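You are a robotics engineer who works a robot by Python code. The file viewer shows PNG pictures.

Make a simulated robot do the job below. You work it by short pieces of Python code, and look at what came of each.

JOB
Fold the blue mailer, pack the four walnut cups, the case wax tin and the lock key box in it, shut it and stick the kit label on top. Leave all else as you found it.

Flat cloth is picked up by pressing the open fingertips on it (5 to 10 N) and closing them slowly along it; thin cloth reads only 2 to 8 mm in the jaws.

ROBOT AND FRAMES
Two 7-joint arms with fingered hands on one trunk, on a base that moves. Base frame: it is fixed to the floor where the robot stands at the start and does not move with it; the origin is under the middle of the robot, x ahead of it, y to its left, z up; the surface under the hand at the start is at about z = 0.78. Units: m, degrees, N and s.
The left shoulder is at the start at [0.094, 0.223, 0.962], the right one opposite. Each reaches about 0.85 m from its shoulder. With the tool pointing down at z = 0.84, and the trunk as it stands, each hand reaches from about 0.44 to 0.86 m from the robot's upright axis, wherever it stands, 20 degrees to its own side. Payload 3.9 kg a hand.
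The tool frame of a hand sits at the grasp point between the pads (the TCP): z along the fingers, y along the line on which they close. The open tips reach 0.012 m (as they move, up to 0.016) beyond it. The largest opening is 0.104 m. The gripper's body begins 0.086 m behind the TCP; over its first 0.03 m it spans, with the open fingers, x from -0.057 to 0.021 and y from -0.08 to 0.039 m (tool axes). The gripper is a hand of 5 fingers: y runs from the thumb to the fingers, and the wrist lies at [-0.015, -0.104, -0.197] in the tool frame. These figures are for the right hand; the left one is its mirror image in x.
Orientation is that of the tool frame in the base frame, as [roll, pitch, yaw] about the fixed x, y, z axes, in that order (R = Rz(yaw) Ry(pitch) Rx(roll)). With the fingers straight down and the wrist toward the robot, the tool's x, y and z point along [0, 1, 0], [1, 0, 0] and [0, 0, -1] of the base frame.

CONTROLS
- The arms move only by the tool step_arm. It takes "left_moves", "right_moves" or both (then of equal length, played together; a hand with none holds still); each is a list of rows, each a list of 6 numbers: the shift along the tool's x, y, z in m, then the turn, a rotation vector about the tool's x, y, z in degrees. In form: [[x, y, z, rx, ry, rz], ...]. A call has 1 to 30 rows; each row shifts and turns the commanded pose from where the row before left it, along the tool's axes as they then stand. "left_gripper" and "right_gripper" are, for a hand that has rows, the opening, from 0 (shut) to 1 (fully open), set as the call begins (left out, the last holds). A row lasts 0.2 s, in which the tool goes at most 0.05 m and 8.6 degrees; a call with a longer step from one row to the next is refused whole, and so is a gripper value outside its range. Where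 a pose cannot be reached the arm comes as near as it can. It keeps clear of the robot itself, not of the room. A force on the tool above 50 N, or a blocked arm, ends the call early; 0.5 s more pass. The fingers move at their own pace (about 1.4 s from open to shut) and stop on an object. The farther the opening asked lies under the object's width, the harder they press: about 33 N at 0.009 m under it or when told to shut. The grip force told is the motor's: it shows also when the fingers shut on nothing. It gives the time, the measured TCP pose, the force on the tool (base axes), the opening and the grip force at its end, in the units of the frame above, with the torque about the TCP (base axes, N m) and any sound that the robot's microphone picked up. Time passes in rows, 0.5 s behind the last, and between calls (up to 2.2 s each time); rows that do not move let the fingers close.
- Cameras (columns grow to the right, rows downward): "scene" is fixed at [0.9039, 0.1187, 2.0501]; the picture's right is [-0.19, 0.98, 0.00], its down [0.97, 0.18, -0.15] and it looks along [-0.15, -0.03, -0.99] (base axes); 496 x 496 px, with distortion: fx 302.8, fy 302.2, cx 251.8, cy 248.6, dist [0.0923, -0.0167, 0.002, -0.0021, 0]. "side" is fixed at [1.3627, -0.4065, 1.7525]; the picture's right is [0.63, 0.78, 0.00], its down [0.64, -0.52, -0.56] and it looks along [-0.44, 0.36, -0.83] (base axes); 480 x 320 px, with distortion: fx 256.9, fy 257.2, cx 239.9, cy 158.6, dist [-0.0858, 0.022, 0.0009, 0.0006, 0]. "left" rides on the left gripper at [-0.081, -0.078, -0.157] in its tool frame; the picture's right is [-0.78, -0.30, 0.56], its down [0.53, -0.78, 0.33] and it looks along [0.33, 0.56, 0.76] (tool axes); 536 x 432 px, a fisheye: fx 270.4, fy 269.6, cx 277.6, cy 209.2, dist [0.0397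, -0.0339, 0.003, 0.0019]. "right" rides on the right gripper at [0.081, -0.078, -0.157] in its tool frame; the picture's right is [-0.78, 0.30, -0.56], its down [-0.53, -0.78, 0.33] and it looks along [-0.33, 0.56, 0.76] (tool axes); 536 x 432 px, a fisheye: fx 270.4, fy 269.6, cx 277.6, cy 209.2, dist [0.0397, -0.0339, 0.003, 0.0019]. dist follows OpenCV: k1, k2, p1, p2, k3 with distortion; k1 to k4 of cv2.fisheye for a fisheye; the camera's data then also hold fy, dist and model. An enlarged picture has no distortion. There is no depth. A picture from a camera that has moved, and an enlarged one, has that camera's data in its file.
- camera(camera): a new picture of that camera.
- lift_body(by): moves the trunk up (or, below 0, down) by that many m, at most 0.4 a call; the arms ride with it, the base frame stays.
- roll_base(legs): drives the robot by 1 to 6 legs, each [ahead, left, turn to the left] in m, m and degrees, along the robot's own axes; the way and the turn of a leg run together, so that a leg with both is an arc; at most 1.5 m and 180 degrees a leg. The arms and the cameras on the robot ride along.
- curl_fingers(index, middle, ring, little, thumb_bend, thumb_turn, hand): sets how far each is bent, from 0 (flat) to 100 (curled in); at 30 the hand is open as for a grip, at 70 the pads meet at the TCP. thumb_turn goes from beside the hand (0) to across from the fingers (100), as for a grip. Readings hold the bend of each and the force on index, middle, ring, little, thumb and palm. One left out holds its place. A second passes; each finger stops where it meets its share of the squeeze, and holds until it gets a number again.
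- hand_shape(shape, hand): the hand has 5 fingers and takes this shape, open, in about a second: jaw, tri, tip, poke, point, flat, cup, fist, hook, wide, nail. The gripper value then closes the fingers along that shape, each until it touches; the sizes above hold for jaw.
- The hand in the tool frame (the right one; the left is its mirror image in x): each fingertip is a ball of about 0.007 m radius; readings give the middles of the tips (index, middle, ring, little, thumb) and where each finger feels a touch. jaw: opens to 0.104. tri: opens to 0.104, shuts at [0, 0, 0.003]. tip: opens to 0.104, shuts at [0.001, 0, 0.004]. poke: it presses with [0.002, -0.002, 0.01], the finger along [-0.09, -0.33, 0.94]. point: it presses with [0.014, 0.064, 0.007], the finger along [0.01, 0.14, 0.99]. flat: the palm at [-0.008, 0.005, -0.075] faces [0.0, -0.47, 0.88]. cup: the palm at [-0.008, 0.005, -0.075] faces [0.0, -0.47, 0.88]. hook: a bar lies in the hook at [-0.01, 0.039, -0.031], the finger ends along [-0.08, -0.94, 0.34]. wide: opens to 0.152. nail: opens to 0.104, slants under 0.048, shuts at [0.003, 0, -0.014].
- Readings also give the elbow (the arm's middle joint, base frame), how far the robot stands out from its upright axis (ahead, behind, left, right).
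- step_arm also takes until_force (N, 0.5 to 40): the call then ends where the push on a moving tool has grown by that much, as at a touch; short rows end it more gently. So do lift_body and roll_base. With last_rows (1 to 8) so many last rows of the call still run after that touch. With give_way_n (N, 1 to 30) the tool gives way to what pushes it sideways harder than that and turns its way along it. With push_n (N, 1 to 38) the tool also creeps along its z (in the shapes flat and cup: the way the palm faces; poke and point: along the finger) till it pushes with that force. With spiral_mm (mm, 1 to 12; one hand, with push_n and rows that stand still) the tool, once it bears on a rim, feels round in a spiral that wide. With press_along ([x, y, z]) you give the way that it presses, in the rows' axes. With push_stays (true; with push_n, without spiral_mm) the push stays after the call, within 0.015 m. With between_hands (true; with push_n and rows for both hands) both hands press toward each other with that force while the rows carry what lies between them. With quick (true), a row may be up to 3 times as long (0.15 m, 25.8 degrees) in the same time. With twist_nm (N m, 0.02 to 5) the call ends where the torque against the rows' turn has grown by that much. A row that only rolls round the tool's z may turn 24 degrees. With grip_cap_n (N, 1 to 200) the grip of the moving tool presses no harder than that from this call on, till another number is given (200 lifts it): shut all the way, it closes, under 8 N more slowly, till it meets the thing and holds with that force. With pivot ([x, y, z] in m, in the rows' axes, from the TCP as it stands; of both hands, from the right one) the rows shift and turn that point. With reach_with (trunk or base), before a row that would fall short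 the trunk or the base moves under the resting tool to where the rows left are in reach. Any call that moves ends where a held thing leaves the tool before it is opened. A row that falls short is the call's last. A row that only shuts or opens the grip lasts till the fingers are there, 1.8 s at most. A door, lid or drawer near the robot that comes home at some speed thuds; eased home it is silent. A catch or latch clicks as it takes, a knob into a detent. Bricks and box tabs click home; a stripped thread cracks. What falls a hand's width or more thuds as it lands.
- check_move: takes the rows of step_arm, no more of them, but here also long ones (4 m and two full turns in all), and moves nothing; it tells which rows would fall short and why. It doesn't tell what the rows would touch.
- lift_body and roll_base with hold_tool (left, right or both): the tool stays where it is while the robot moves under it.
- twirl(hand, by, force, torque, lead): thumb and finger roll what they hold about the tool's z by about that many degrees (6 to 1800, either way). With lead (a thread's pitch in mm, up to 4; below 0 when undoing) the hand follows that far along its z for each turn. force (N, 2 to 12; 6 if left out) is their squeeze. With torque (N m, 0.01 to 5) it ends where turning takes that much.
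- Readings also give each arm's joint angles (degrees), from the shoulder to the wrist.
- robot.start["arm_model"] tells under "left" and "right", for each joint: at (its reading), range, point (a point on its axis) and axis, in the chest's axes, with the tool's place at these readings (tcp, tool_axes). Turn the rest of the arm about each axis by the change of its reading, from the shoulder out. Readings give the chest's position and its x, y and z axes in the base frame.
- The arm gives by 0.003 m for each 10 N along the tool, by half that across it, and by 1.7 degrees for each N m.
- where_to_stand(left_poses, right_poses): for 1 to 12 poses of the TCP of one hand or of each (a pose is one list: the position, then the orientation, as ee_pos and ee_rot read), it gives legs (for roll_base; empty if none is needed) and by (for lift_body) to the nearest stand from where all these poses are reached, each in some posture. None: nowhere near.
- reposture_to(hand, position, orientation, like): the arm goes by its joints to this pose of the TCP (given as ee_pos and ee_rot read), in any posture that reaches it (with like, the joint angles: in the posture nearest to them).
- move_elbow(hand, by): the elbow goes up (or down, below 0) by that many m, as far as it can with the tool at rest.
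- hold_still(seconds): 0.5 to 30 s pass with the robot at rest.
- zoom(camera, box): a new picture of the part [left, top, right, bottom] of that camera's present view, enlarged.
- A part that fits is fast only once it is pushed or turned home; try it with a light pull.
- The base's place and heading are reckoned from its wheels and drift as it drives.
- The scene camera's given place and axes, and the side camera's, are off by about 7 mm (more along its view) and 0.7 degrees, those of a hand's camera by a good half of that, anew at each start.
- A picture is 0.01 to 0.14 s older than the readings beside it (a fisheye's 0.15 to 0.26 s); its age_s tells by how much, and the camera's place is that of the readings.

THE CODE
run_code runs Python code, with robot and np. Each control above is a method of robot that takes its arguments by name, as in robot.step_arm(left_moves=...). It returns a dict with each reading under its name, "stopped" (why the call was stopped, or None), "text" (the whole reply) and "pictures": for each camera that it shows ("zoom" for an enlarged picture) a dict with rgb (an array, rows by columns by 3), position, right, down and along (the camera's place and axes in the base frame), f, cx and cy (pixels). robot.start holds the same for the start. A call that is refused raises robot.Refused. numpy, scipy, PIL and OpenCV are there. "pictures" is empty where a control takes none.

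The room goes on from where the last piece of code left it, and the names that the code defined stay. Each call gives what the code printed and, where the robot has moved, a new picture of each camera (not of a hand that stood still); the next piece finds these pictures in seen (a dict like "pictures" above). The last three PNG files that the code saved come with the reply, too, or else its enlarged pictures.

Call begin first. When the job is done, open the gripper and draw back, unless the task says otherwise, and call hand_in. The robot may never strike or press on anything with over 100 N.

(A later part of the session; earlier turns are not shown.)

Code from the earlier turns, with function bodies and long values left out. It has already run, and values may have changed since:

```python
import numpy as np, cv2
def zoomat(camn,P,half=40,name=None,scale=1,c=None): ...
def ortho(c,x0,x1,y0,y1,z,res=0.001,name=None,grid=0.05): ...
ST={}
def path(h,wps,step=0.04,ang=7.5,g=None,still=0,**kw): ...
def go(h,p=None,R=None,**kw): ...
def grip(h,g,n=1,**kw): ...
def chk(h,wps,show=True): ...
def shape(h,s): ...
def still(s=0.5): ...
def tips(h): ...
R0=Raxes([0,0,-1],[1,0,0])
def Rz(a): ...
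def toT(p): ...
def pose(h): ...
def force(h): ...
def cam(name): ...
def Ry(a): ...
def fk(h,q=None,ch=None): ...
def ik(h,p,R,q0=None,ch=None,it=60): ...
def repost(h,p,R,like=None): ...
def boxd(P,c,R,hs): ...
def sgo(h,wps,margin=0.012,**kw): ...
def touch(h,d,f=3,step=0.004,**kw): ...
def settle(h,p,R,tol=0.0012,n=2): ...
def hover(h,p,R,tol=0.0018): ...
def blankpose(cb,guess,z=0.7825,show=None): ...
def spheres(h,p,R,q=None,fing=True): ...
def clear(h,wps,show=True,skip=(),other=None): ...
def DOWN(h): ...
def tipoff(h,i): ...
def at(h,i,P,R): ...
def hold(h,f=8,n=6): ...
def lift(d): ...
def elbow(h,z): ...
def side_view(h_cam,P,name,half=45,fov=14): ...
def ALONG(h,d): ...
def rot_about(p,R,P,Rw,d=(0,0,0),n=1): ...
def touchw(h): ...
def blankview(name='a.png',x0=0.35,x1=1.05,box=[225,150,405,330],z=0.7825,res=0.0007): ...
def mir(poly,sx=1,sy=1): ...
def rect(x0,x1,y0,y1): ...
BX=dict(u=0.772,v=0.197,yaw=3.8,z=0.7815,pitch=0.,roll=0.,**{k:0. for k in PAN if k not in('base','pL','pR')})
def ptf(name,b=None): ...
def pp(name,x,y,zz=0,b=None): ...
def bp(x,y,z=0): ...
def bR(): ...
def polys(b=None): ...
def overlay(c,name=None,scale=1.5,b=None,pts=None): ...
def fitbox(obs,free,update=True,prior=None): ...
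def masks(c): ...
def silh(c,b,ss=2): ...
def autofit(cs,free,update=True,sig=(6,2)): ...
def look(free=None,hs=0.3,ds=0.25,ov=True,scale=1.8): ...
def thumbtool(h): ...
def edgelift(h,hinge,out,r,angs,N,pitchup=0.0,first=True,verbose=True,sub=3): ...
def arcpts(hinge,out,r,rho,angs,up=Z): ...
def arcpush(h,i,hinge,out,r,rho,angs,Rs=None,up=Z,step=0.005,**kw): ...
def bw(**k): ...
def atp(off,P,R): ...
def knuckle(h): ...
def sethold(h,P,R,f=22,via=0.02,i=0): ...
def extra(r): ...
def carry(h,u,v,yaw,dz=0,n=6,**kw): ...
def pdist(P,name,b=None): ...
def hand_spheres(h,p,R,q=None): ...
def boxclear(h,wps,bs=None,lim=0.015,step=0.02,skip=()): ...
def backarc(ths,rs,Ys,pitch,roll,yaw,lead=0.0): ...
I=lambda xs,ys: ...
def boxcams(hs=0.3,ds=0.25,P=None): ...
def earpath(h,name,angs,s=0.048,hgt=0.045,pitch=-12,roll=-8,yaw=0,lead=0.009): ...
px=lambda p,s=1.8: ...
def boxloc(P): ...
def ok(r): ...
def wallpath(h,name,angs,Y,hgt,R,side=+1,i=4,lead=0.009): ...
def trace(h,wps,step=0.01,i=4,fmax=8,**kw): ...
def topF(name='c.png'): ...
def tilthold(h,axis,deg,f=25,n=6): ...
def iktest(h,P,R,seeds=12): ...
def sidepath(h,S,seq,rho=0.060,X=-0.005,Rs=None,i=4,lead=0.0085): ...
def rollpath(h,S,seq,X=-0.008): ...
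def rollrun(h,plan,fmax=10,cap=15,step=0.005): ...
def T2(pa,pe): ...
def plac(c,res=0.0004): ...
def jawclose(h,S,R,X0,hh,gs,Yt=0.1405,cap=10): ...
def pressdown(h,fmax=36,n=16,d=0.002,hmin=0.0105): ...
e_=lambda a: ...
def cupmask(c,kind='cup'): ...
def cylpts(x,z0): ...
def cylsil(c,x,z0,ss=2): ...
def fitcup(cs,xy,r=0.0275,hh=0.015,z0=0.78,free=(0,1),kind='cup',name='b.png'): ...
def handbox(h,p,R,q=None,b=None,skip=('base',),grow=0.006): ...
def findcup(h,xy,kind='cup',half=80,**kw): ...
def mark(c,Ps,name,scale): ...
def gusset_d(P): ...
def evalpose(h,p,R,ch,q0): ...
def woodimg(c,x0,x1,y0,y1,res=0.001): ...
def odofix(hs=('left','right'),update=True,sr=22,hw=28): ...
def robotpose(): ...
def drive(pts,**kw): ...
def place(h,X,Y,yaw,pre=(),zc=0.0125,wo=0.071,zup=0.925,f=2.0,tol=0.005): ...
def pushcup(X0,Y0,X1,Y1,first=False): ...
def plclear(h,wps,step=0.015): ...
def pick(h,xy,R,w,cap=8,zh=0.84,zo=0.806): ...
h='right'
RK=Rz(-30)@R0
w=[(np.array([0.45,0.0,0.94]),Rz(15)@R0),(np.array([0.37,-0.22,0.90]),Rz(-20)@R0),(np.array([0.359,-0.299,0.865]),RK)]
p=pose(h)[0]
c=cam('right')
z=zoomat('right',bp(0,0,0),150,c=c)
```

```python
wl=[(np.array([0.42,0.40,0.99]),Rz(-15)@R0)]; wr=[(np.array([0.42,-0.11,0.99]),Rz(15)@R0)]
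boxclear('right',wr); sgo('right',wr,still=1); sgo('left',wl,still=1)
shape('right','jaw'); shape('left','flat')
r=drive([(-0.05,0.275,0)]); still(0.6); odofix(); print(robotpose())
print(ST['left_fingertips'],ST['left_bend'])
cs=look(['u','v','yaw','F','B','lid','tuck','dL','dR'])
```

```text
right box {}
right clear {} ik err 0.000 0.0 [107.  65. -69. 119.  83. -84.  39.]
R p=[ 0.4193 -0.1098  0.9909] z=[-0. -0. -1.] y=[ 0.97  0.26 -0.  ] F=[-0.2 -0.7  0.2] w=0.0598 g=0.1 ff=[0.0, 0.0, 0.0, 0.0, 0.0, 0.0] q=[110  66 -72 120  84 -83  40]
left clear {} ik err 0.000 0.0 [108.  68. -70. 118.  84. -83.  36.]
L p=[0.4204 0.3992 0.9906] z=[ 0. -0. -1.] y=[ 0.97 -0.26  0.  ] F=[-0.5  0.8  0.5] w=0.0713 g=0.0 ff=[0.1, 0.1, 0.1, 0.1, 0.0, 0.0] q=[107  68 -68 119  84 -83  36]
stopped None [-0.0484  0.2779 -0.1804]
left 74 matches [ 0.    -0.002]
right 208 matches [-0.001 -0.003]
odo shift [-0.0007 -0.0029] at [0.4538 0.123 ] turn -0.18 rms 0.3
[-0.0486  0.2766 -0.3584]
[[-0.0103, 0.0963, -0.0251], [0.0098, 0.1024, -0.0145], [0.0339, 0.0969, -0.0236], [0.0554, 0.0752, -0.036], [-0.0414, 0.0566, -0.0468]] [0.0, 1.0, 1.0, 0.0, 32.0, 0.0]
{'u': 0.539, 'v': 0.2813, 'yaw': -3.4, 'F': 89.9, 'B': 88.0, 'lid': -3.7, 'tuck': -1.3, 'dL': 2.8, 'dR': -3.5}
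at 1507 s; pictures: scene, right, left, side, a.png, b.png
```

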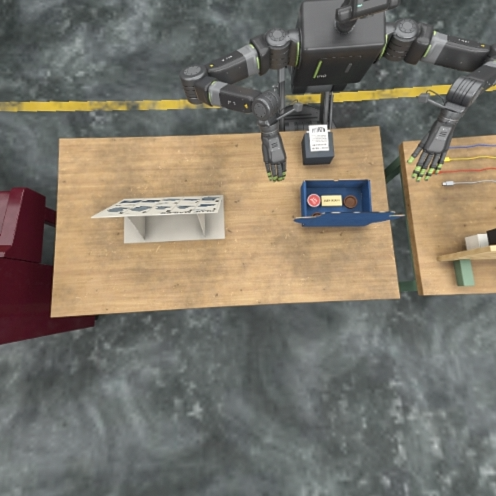

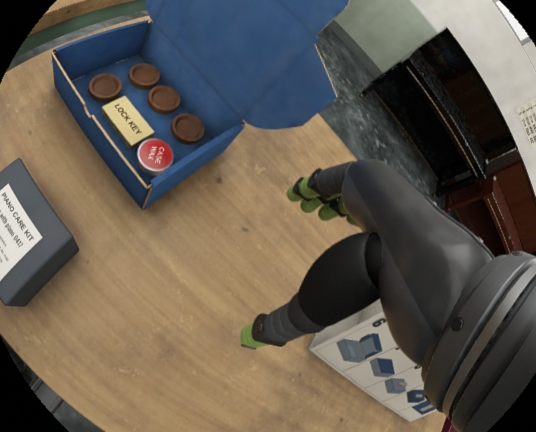

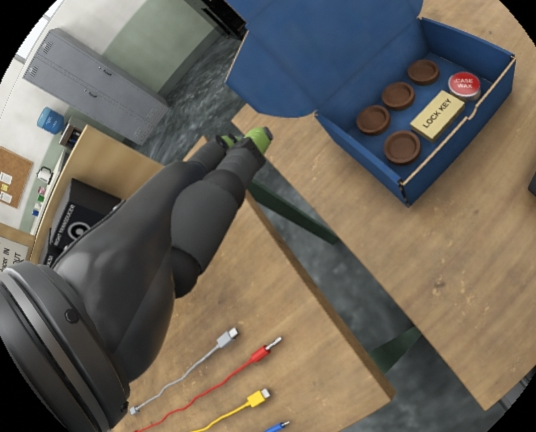

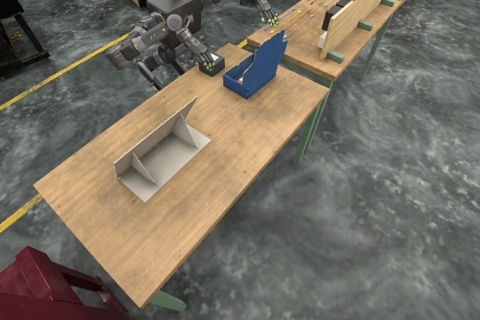

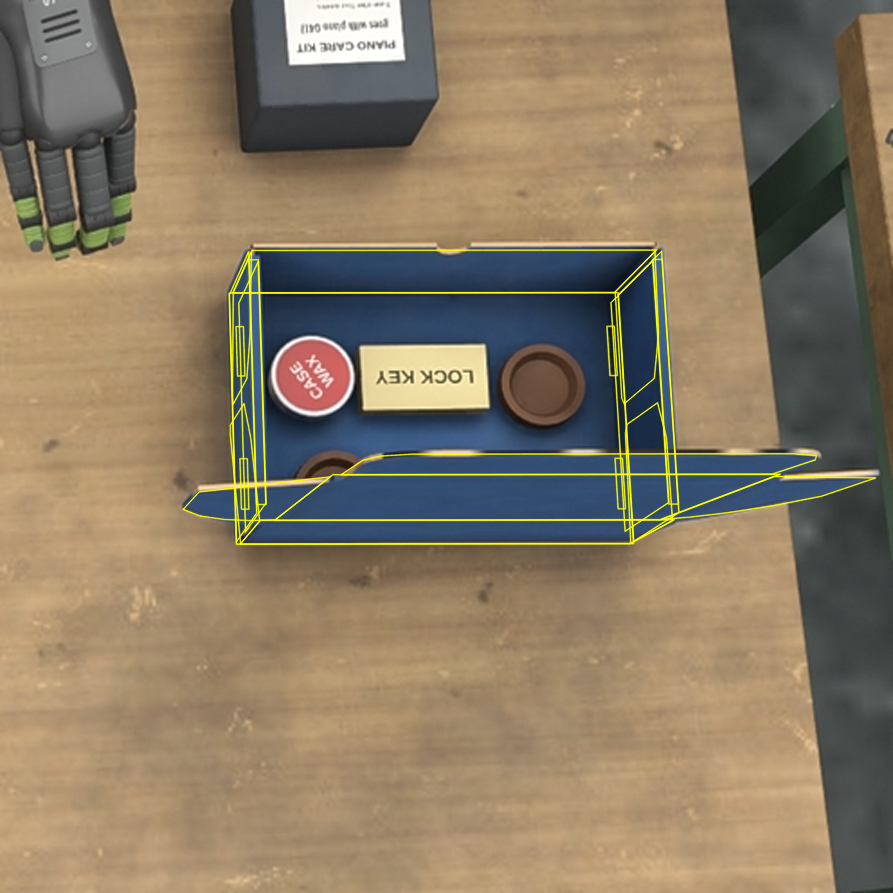

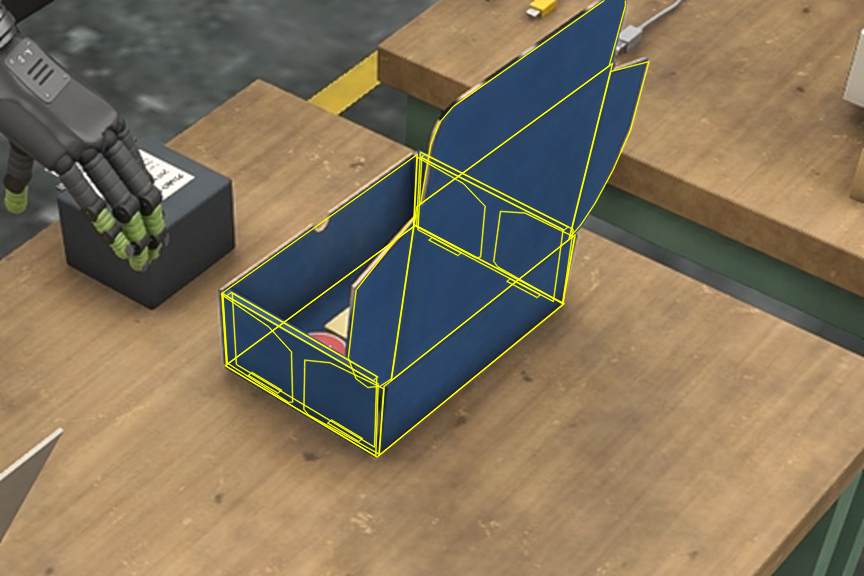

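```python
h='right'
def tuckpose(th,lead,rho=0.056,Y=-0.02,lid=None):
    b=bw(tuck=th) if lid is None else bw(tuck=th,lid=lid)
    P=pp('tuck',0.334+rho,Y,0,b); pt=b['B']+b['lid']+th-90+lead; R=bR()@Ry(-pt)@R0
    return (P-R@np.array([0,0,0.003]),R),b
seq=[(-1.3,12),(10,20),(20,20),(35,18),(50,12),(65,5),(80,-3),(95,-10)]
W=[tuckpose(*s)[0] for s in seq]; Bs=[tuckpose(*s)[1] for s in seq]
p0,R0_=W[0]
pre=[(np.array([0.46,0.12,1.12]),Rz(5)@Ry(-5)@R0),(p0+[-0.04,0,0.05],R0_),(p0+[0.004,0,0.04],R0_)]
clear(h,pre+W); boxclear(h,pre+W,bs=[BX]*3+Bs,lim=0.02); chk(h,pre+W)
for p,R in W: print(p,iktest(h,p,R) if False else ik(h,p,R,it=100)[1:])
```

```text
right clear {} ik err 0.000 0.0 [ 108.   16. -113.  103.  -22.  -98.  111.]
right box {}
every row is in reach
right fingertips at the last pose, as now bent (base frame): [[0.528, 0.389, 1.084], [0.532, 0.373, 1.084], [0.53, 0.355, 1.085], [0.514, 0.337, 1.086], [0.506, 0.38, 0.968]]
[0.652  0.2546 1.0852] (np.float64(3.7126780355373625e-05), np.float64(0.0053706100215805425))
[0.64   0.2553 1.0852] (np.float64(0.00013490736045489166), np.float64(0.016616870127438538))
[0.63   0.2559 1.0834] (np.float64(4.152257758347019e-05), np.float64(0.004410641564474552))
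[0.6159 0.2567 1.0775] (np.float64(9.904610984082636e-05), np.float64(0.006228181894759622))
[0.6039 0.2574 1.0684] (np.float64(8.246782115666011e-06), np.float64(0.0005290295873077766))
[0.5947 0.258  1.0565] (np.float64(3.511648314270933e-05), np.float64(0.002235805480874713))
[0.5888 0.2583 1.0428] (np.float64(7.407635105801371e-05), np.float64(0.003958405008750445))
[0.5866 0.2584 1.0279] (np.float64(1.096774273586629e-05), np.float64(0.0013903492189331237))
at 1509 s; pictures: scene, side
```

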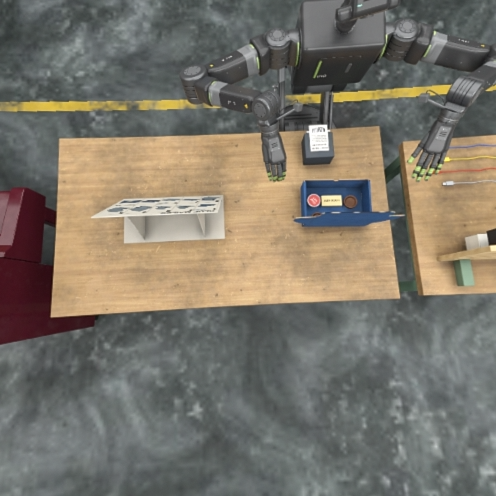

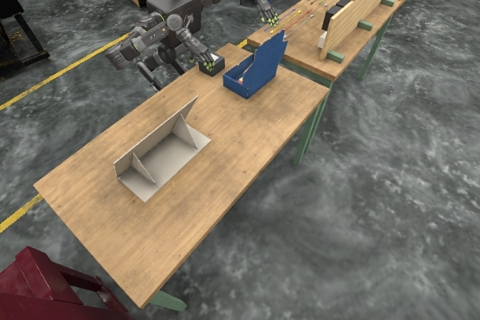

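```python
sgo(h,pre,step=0.035,g=0.35,still=3)
c=cam('right'); overlay(c,'a.png',1.5)
cs=boxcams(); overlay(cs[0],'b.png',1.5)
print(toT(ST['right_elbow']))
```

```text
right clear {} ik err 0.000 0.0 [125.  -6. -79.  27.  70. -82.  36.]
R p=[0.6548 0.2548 1.1219] z=[ 0.08 -0.   -1.  ] y=[ 0.99 -0.06  0.08] F=[0.6 0.8 0.5] w=0.0353 g=0.0 ff=[0.0, 0.0, 0.0, 0.0, 0.0, 0.0] q=[125  -3 -79  32  69 -83  38]
[0.3063 0.0884 1.1803]
at 1515 s; pictures: scene, right, side, a.png, b.png
```

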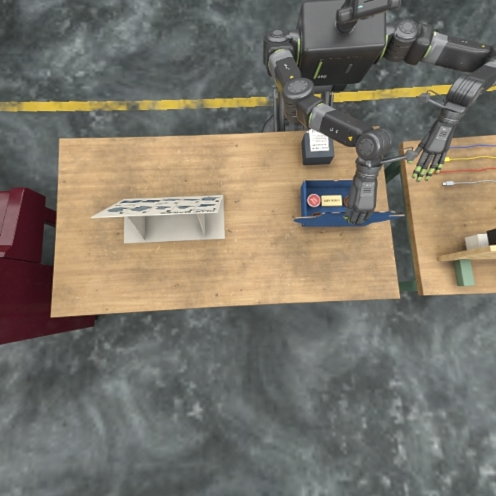

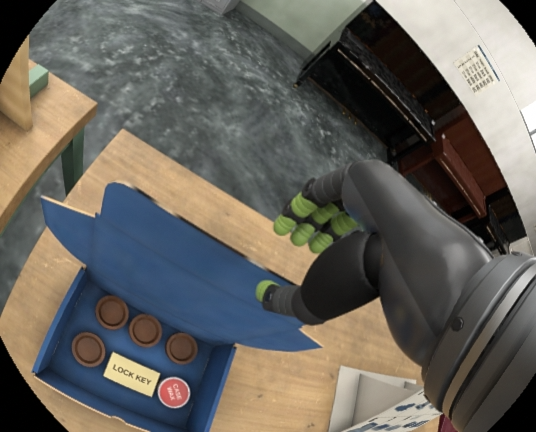

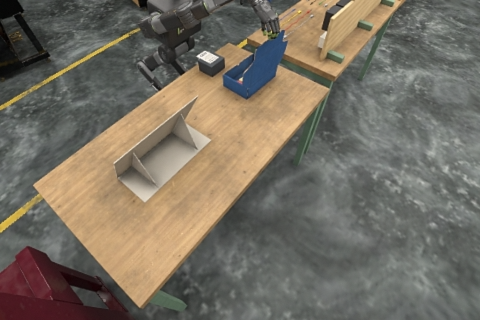

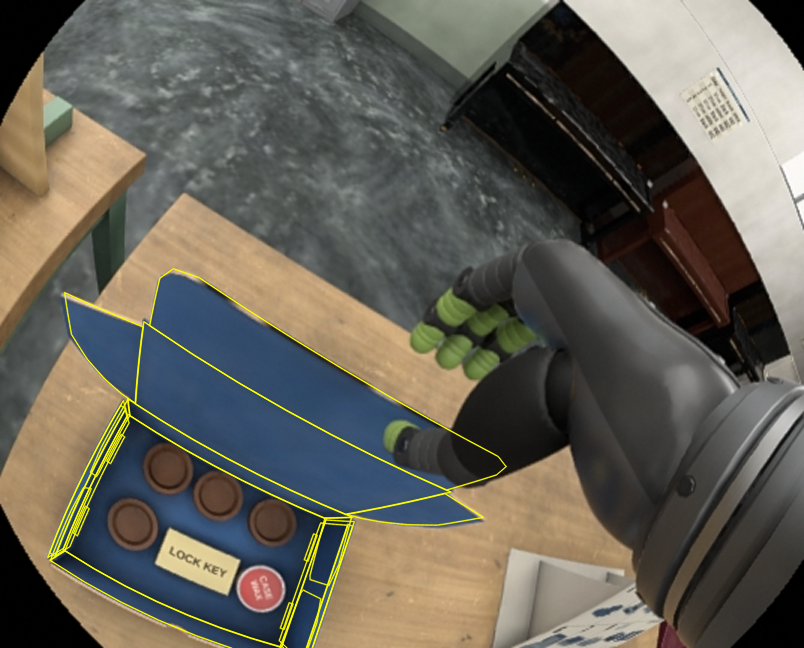

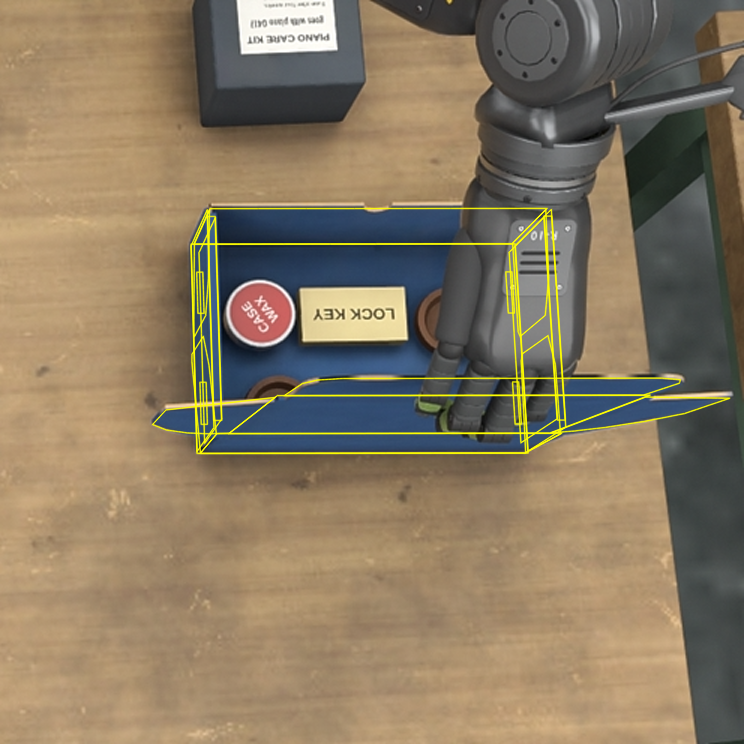

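```python
ok(path(h,[W[0]],step=0.008,still=2,until_force=3,quiet=True)); hover(h,*W[0])
grip(h,0.0,n=4,grip_cap_n=20)
def tuckrun(seq,fmax=14,**kw):
    for s in seq:
        wp,b=tuckpose(*s,**kw); r=path(h,[wp],step=0.005,ang=4,still=1,quiet=True); F=force(h)@bR()
        print(s,'F',F.round(1),'ff',ST[h+'_finger forces'],'w %.4f'%ST[h+'_grip_width'])
        if r['stopped'] or np.linalg.norm(F)>fmax: print('HALT'); return False
        BX['tuck']=s[0]
    return True
tuckrun(seq[1:4]); still(0.5)
cs=look(); overlay(cam('right'),'c.png',1.5)
```

```text
R p=[0.6548 0.2547 1.0862] z=[ 0.08 -0.   -1.  ] y=[ 0.99 -0.06  0.08] F=[ 0.2 -0.8 -0.2] w=0.0000 g=19.9 ff=[11.6, 2.1, 3.4, 1.1, 18.2, 0.0] q=[121   2 -79  44  66 -82  44]
(10, 20) F [-1.2 -1.9  1.1] ff [14.6, 1.3, 2.1, 2.4, 20.6, 0.1] w 0.0000
(20, 20) F [-0.4 -0.7  4.2] ff [15.8, 1.4, 2.6, 3.7, 23.2, 0.0] w 0.0000
(35, 18) F [-0.9  2.4  4.5] ff [15.0, 1.7, 2.6, 2.7, 20.4, 0.1] w 0.0000
at 1525 s; pictures: scene, right, side, a.png, b.png, c.png
```

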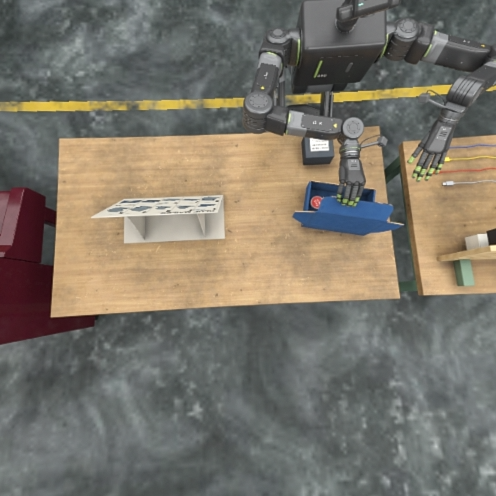

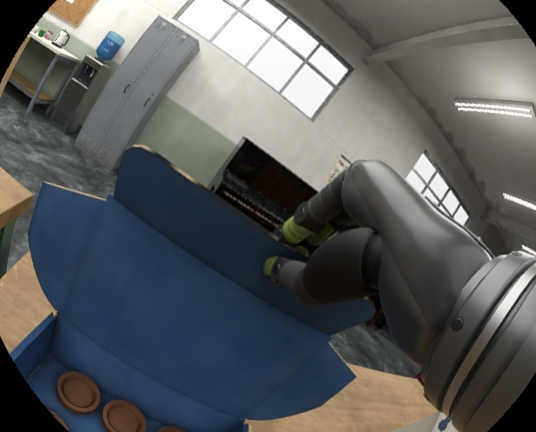

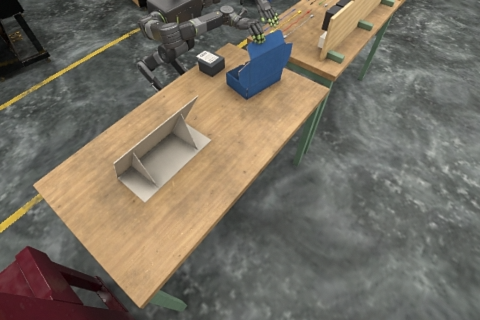

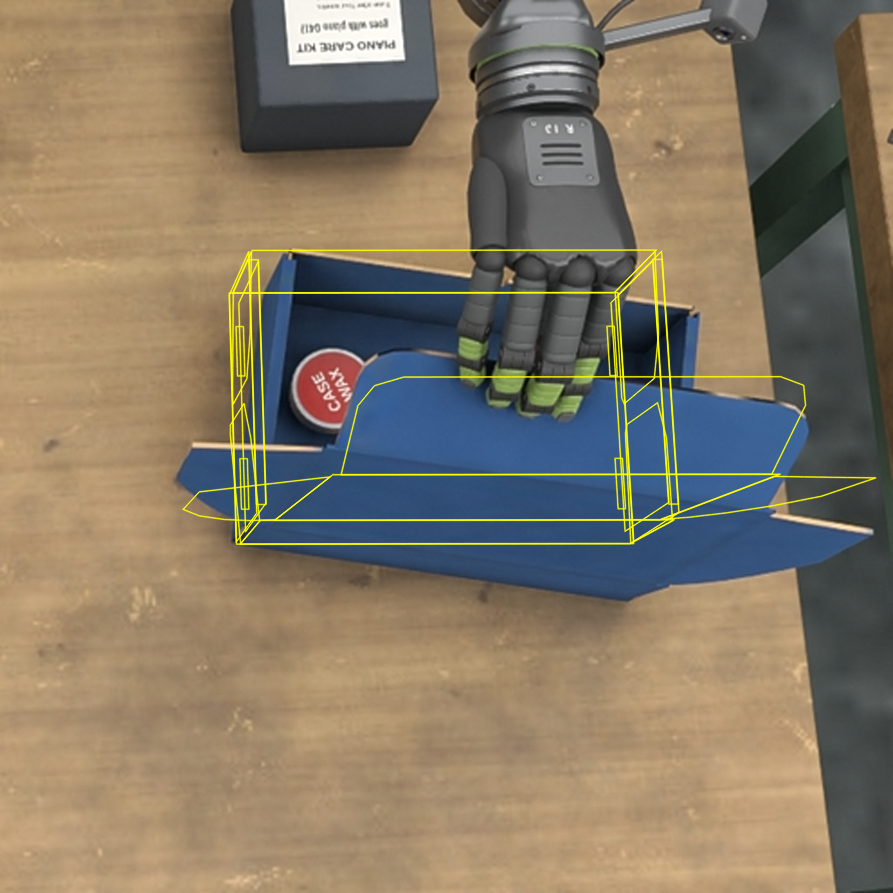

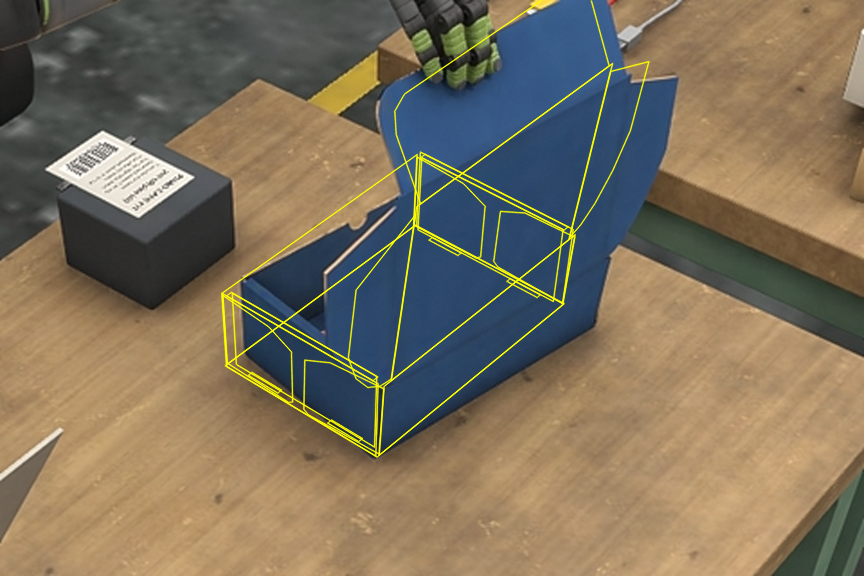

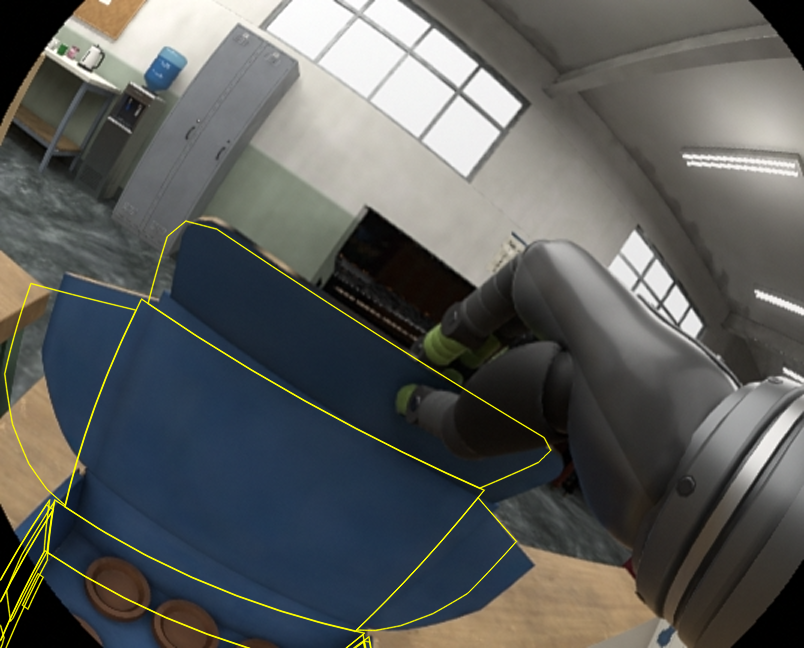

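```python
BX.update(yaw=4,u=0.556,pitch=5,lid=-3)
cs=boxcams(); autofit(cs,['u','v','z','yaw','pitch','B','lid','tuck'],sig=(12,6,2))
overlay(cs[0],'a.png',1.8); overlay(cs[1],'b.png',1.8); overlay(cam('left'),'c.png',1.5)
```

```text
{'u': 0.5616, 'v': 0.289, 'z': 0.7818, 'yaw': -12.3, 'pitch': -1.5, 'B': 86.1, 'lid': 3.2, 'tuck': 29.5}
at 1525 s; pictures: a.png, b.png, c.png
```

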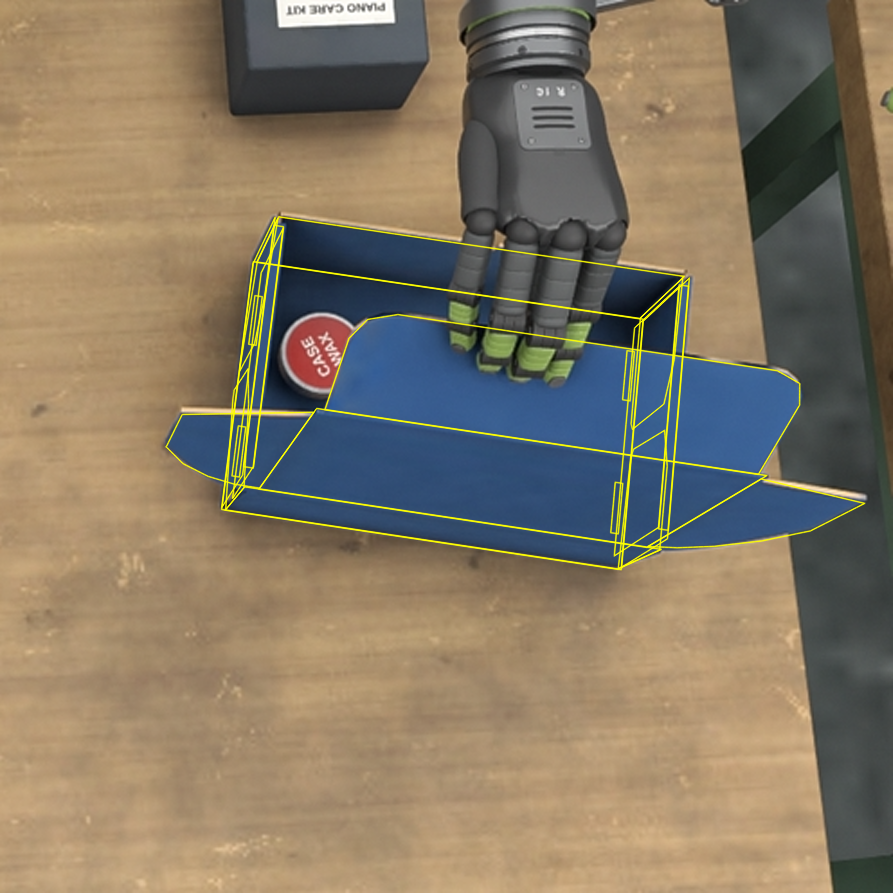

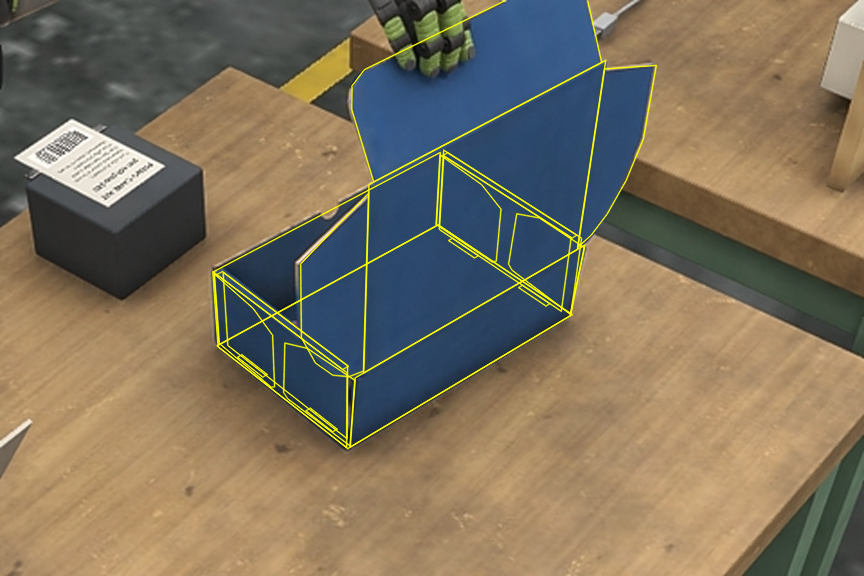

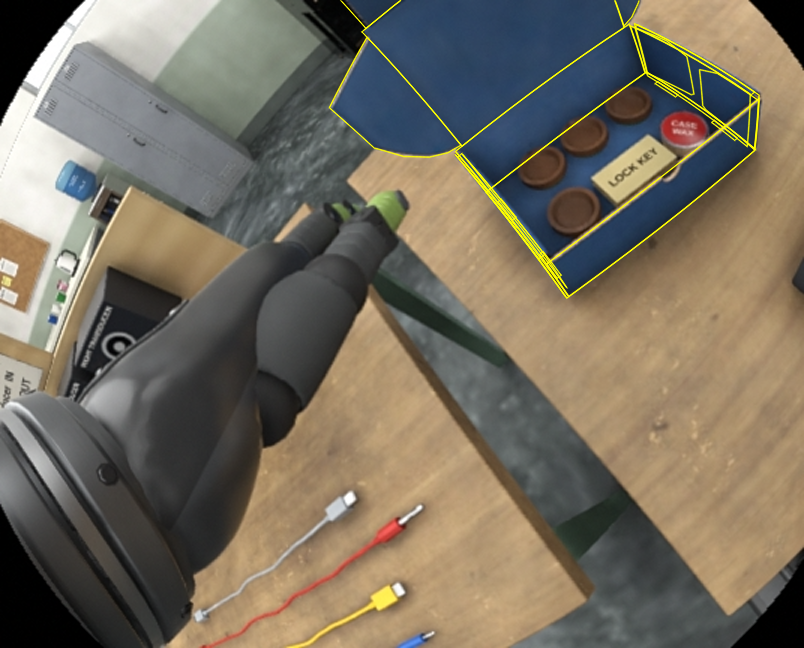

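```python
BX.update(pitch=0,z=0.7815,B=87.5)
grip('right',0.4,n=6); p,R=pose('right'); go('right',p-R[:,2]*0.05+[0,0,0.01],step=0.015,still=1)
shape('left','jaw')
cs=look(['u','v','yaw','lid','tuck'])
RLW=bR()@Rz(-90)@R0
w=[(bp(-0.04,0.15,0.16),RLW),(bp(-0.035,0.130,0.11),RLW),(bp(-0.035,0.130,0.05),RLW)]
clear('left',w); boxclear('left',w,lim=0.02); chk('left',w)
```

```text
R p=[0.6168 0.2556 1.0779] z=[ 0.73 -0.04 -0.68] y=[ 0.68 -0.05  0.73] F=[-0.6 -0.2 -0.3] w=0.0428 g=0.2 ff=[0.1, 0.1, 0.1, 0.0, 0.0, 0.1] q=[117  20 -94  98  22 -80  90]
R p=[0.5817 0.2573 1.1188] z=[ 0.74 -0.04 -0.68] y=[ 0.68 -0.04  0.74] F=[-0.3  0.5  0.3] w=0.0429 g=0.1 ff=[0.1, 0.0, 0.0, 0.0, 0.0, 0.1] q=[121  20 -91 102  26 -86  88]
{'u': 0.56, 'v': 0.2898, 'yaw': -12.0, 'lid': 0.6, 'tuck': 11.7}
left clear {} ik err 0.000 0.0 [ 89.  27. -70.  54. 110. -88. -76.]
left box {}
every row is in reach
left fingertips at the last pose, as now bent (base frame): [[0.441, 0.476, 0.829], [0.458, 0.475, 0.827], [0.475, 0.474, 0.831], [0.49, 0.477, 0.85], [0.445, 0.594, 0.829]]
at 1532 s; pictures: scene, right, left, side, a.png, b.png
```

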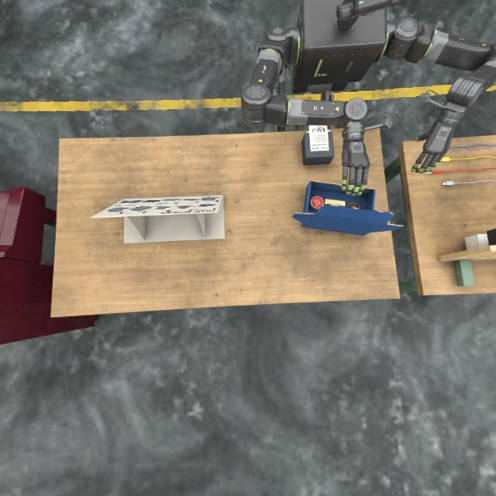

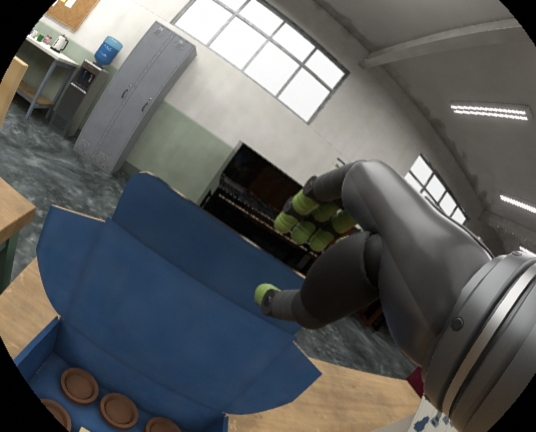

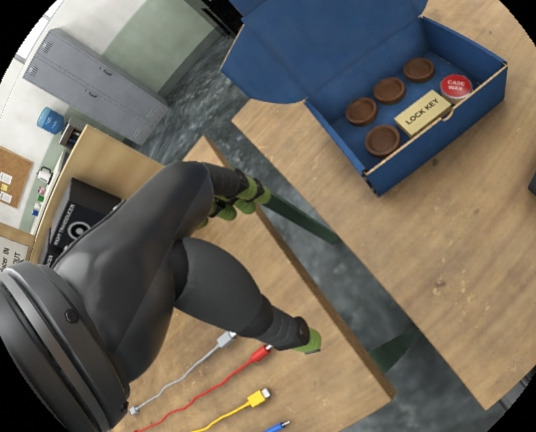

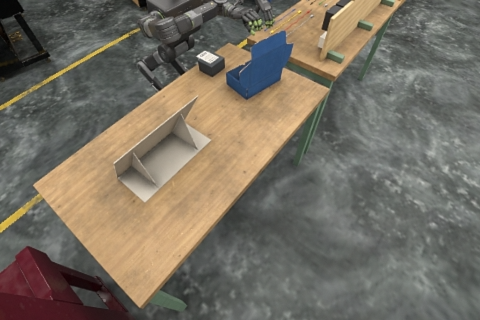

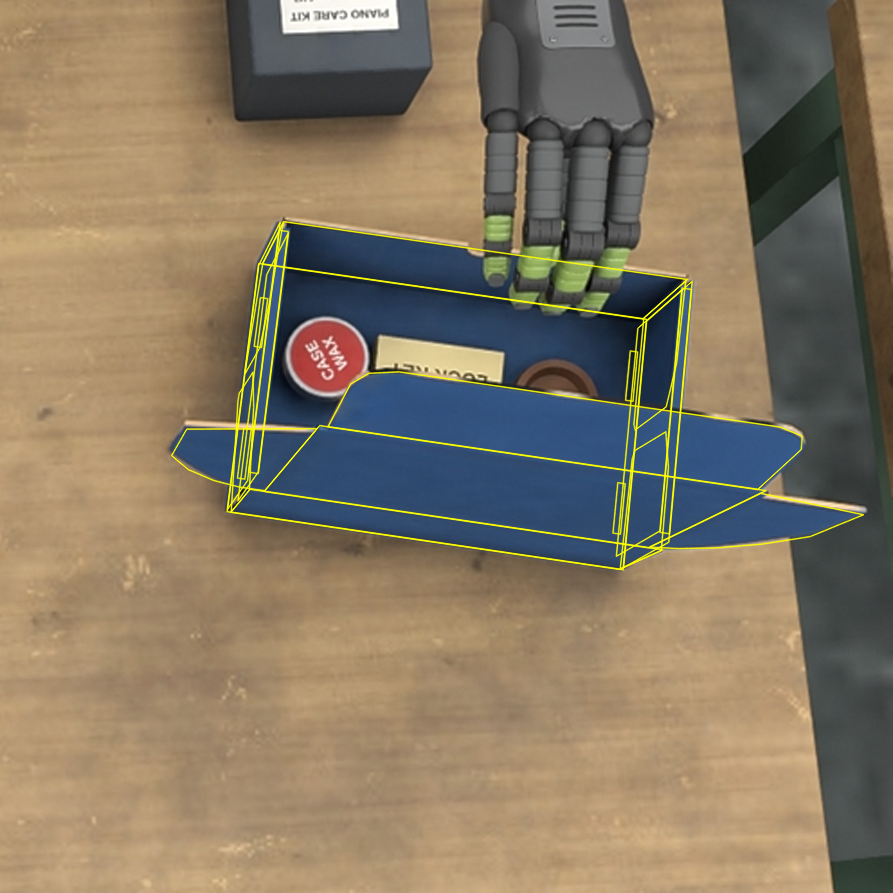

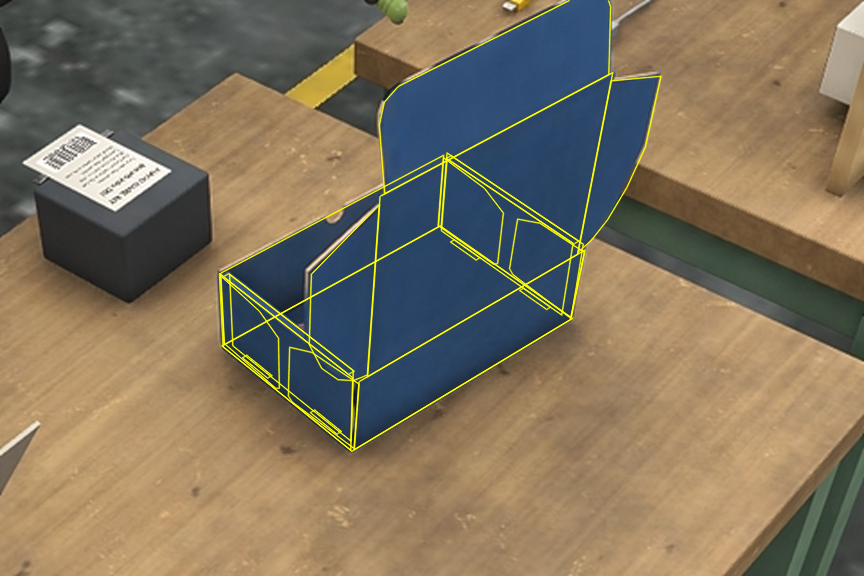

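```python
p,R=pose('right'); sgo('right',[(np.array([0.52,0.21,1.14]),Rz(0)@Ry(-30)@R0)],step=0.03,still=1)
h='left'
sgo(h,w[:2],step=0.03,g=0.32,still=2); hover(h,*w[1]); ok(path(h,w[2:],step=0.012,still=2,until_force=3))
grip(h,0.0,n=5,grip_cap_n=16); print(boxloc(tips(h)))
carry(h,0.525,0.277,0,dz=0.0); still(0.5)
cs=look(['u','v','yaw','lid','tuck'])
```

```text
right clear {} ik err 0.000 0.0 [126.  29. -81. 106.  53. -88.  75.]
R p=[0.5199 0.2111 1.1395] z=[ 0.5   0.   -0.87] y=[ 0.87 -0.    0.5 ] F=[ 0.3 -0.6  1.4] w=0.0429 g=0.0 ff=[0.0, 0.0, 0.1, 0.0, 0.0, 0.0] q=[126  29 -79 106  53 -89  74]
left clear {} ik err 0.000 0.0 [ 96.  27. -67.  55. 110. -94. -71.]
L p=[0.5524 0.4239 0.8908] z=[-0.  0. -1.] y=[-0.21 -0.98 -0.  ] F=[ 0.4 -0.4  0.4] w=0.0339 g=0.0 ff=[0.1, 0.0, 0.1, 0.0, 0.0, 0.0] q=[ 96  28 -68  56 111 -93 -70]
L p=[0.5526 0.4238 0.8321] z=[-0.  0. -1.] y=[-0.21 -0.98 -0.  ] F=[0.3 0.3 0.2] w=0.0339 g=0.0 ff=[0.0, 0.0, 0.0, 0.1, 0.1, 0.0] q=[ 90  28 -67  57 108 -89 -74]
L p=[0.5526 0.4236 0.8323] z=[-0.  0. -1.] y=[-0.21 -0.98 -0.  ] F=[-0.1 -1.2  1.1] w=0.0034 g=16.0 ff=[8.8, 2.3, 3.2, 1.3, 15.2, 0.1] q=[ 90  28 -67  57 108 -89 -74]
[[-0.0421  0.1224  0.0458]
 [-0.0243  0.1216  0.0478]
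 [-0.0072  0.1217  0.0499]
 [ 0.0085  0.1222  0.0624]
 [-0.0355  0.1417  0.0476]]
left clear {} ik err 0.000 0.0 [ 85.  40. -67.  85. 104. -76. -49.]
L p=[0.4896 0.406  0.8335] z=[ 0.01 -0.   -1.  ] y=[ 0. -1.  0.] F=[-0.4 -0.6  0.3] w=0.0034 g=16.1 ff=[9.7, 2.1, 2.3, 0.6, 14.8, 0.1] q=[ 86  41 -68  87 105 -75 -48]
{'u': 0.5301, 'v': 0.2822, 'yaw': 2.3, 'lid': 0.0, 'tuck': 11.3}
at 1545 s; pictures: scene, right, left, side, a.png, b.png
```

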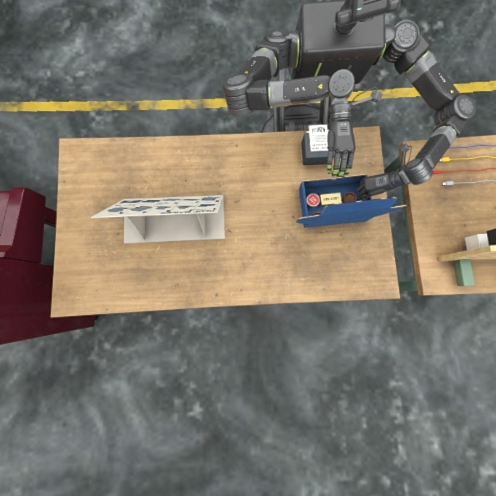

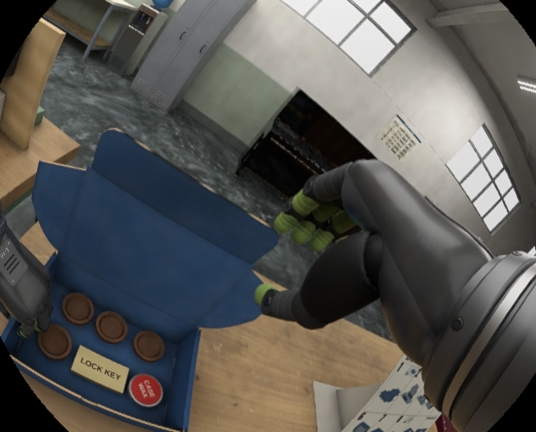

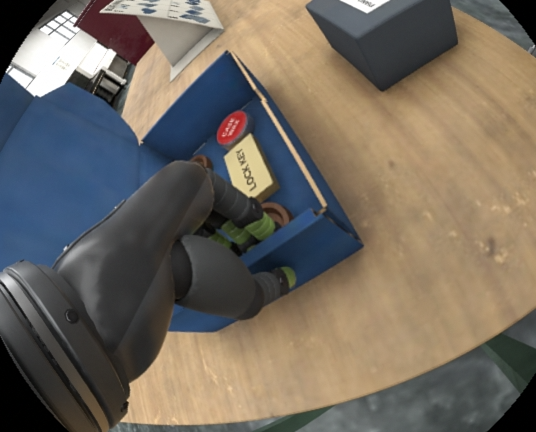

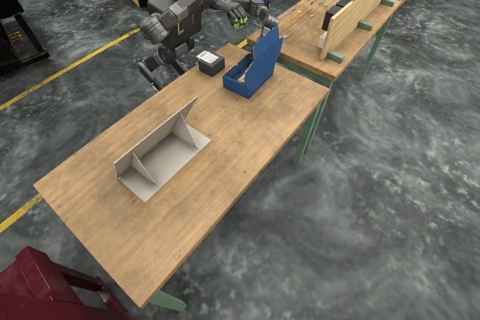

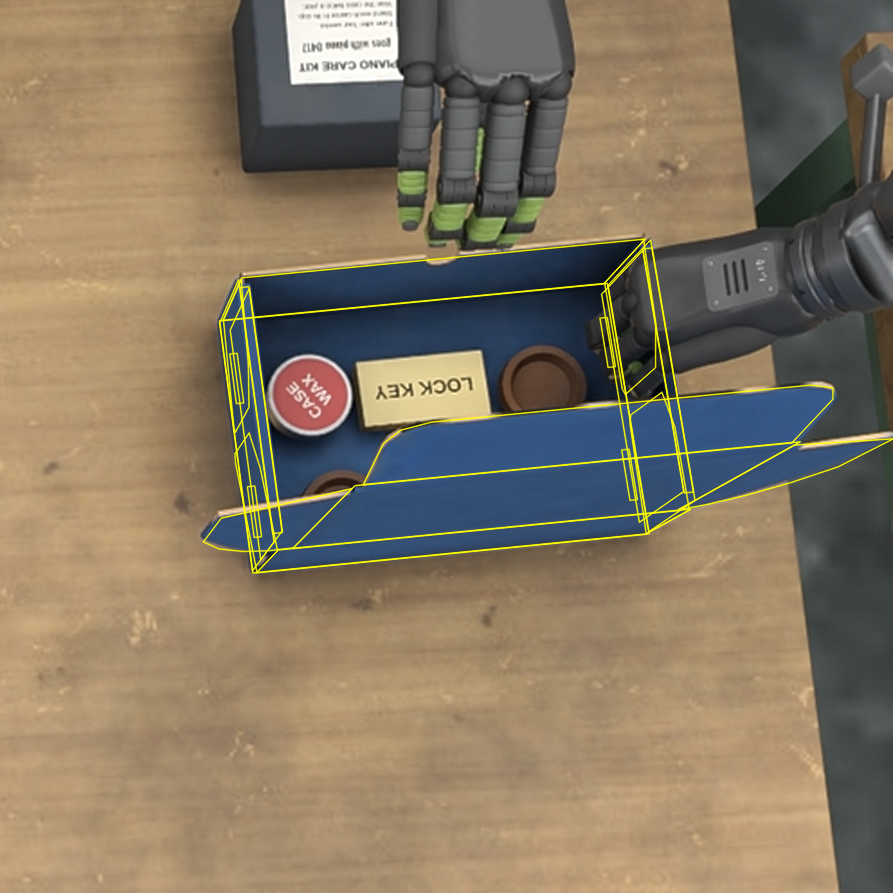

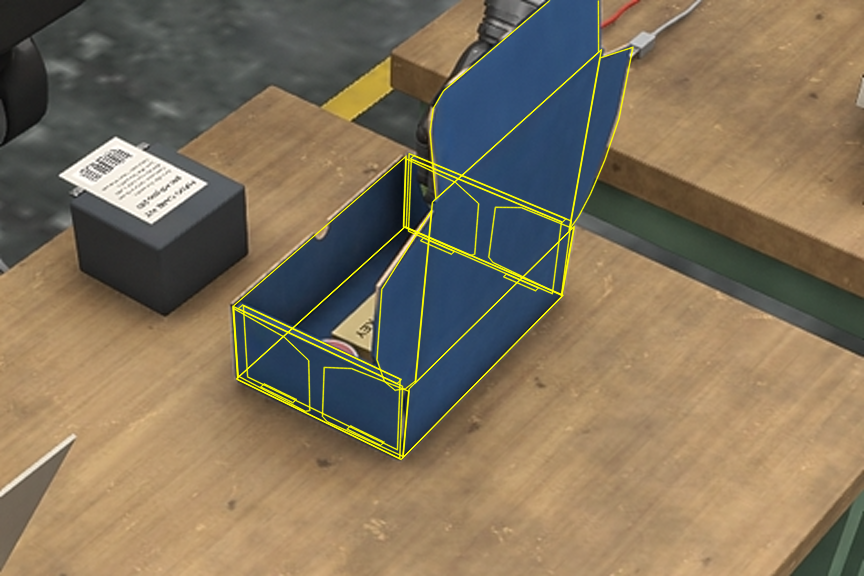

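```python
carry('left',0.527,0.279,0.5,n=2); hold('left',8,n=6)
cs=boxcams(); autofit(cs,['u','v','yaw','lid','tuck'])
h='right'
seq=[(11,5),(22,8),(35,8),(50,5),(65,0),(80,-5),(95,-12)]
kw=dict(Y=0.0,rho=0.055)
W=[tuckpose(*s,**kw)[0] for s in seq]; Bs=[tuckpose(*s,**kw)[1] for s in seq]
p0,R0_=W[0]
pre=[(p0-R0_[:,2]*0.04+[-0.01,0,0.005],R0_),(p0-R0_[:,2]*0.035,R0_)]
clear(h,pre+W); boxclear(h,pre+W,bs=[BX]*2+Bs,lim=0.02); chk(h,pre+W)
```

```text
left clear {} ik err 0.000 0.0 [ 86.  40. -68.  85. 106. -77. -51.]
L p=[0.4906 0.4056 0.8333] z=[-0. -0. -1.] y=[-0.03 -1.    0.  ] F=[-0.3  0.6  0.4] w=0.0034 g=16.5 ff=[10.1, 1.9, 1.7, 0.1, 15.2, 0.0] q=[ 86  40 -68  85 106 -77 -50]
L p=[0.4897 0.4049 0.8317] z=[ 0.   -0.01 -1.  ] y=[-0.03 -1.    0.01] F=[-0.3  1.5  8.9] w=0.0034 g=16.0 ff=[10.8, 2.2, 2.1, 0.0, 16.7, 0.0] q=[ 86  40 -68  85 106 -76 -50]
{'u': 0.5307, 'v': 0.2809, 'yaw': 2.4, 'lid': -0.1, 'tuck': 11.4}
right clear {'disp': (0.042, 'wrist')} ik err 0.000 0.0 [ 106.   17. -111.  106.  -27.  -95.  110.]
right box {'tuck:tip': (0.013, 5)}
every row is in reach
right fingertips at the last pose, as now bent (base frame): [[0.504, 0.409, 1.053], [0.508, 0.392, 1.054], [0.509, 0.376, 1.055], [0.502, 0.357, 1.059], [0.495, 0.4, 0.998]]
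at 1547 s; pictures: scene, side, 1631_zoom.png, 1632_zoom.png
```

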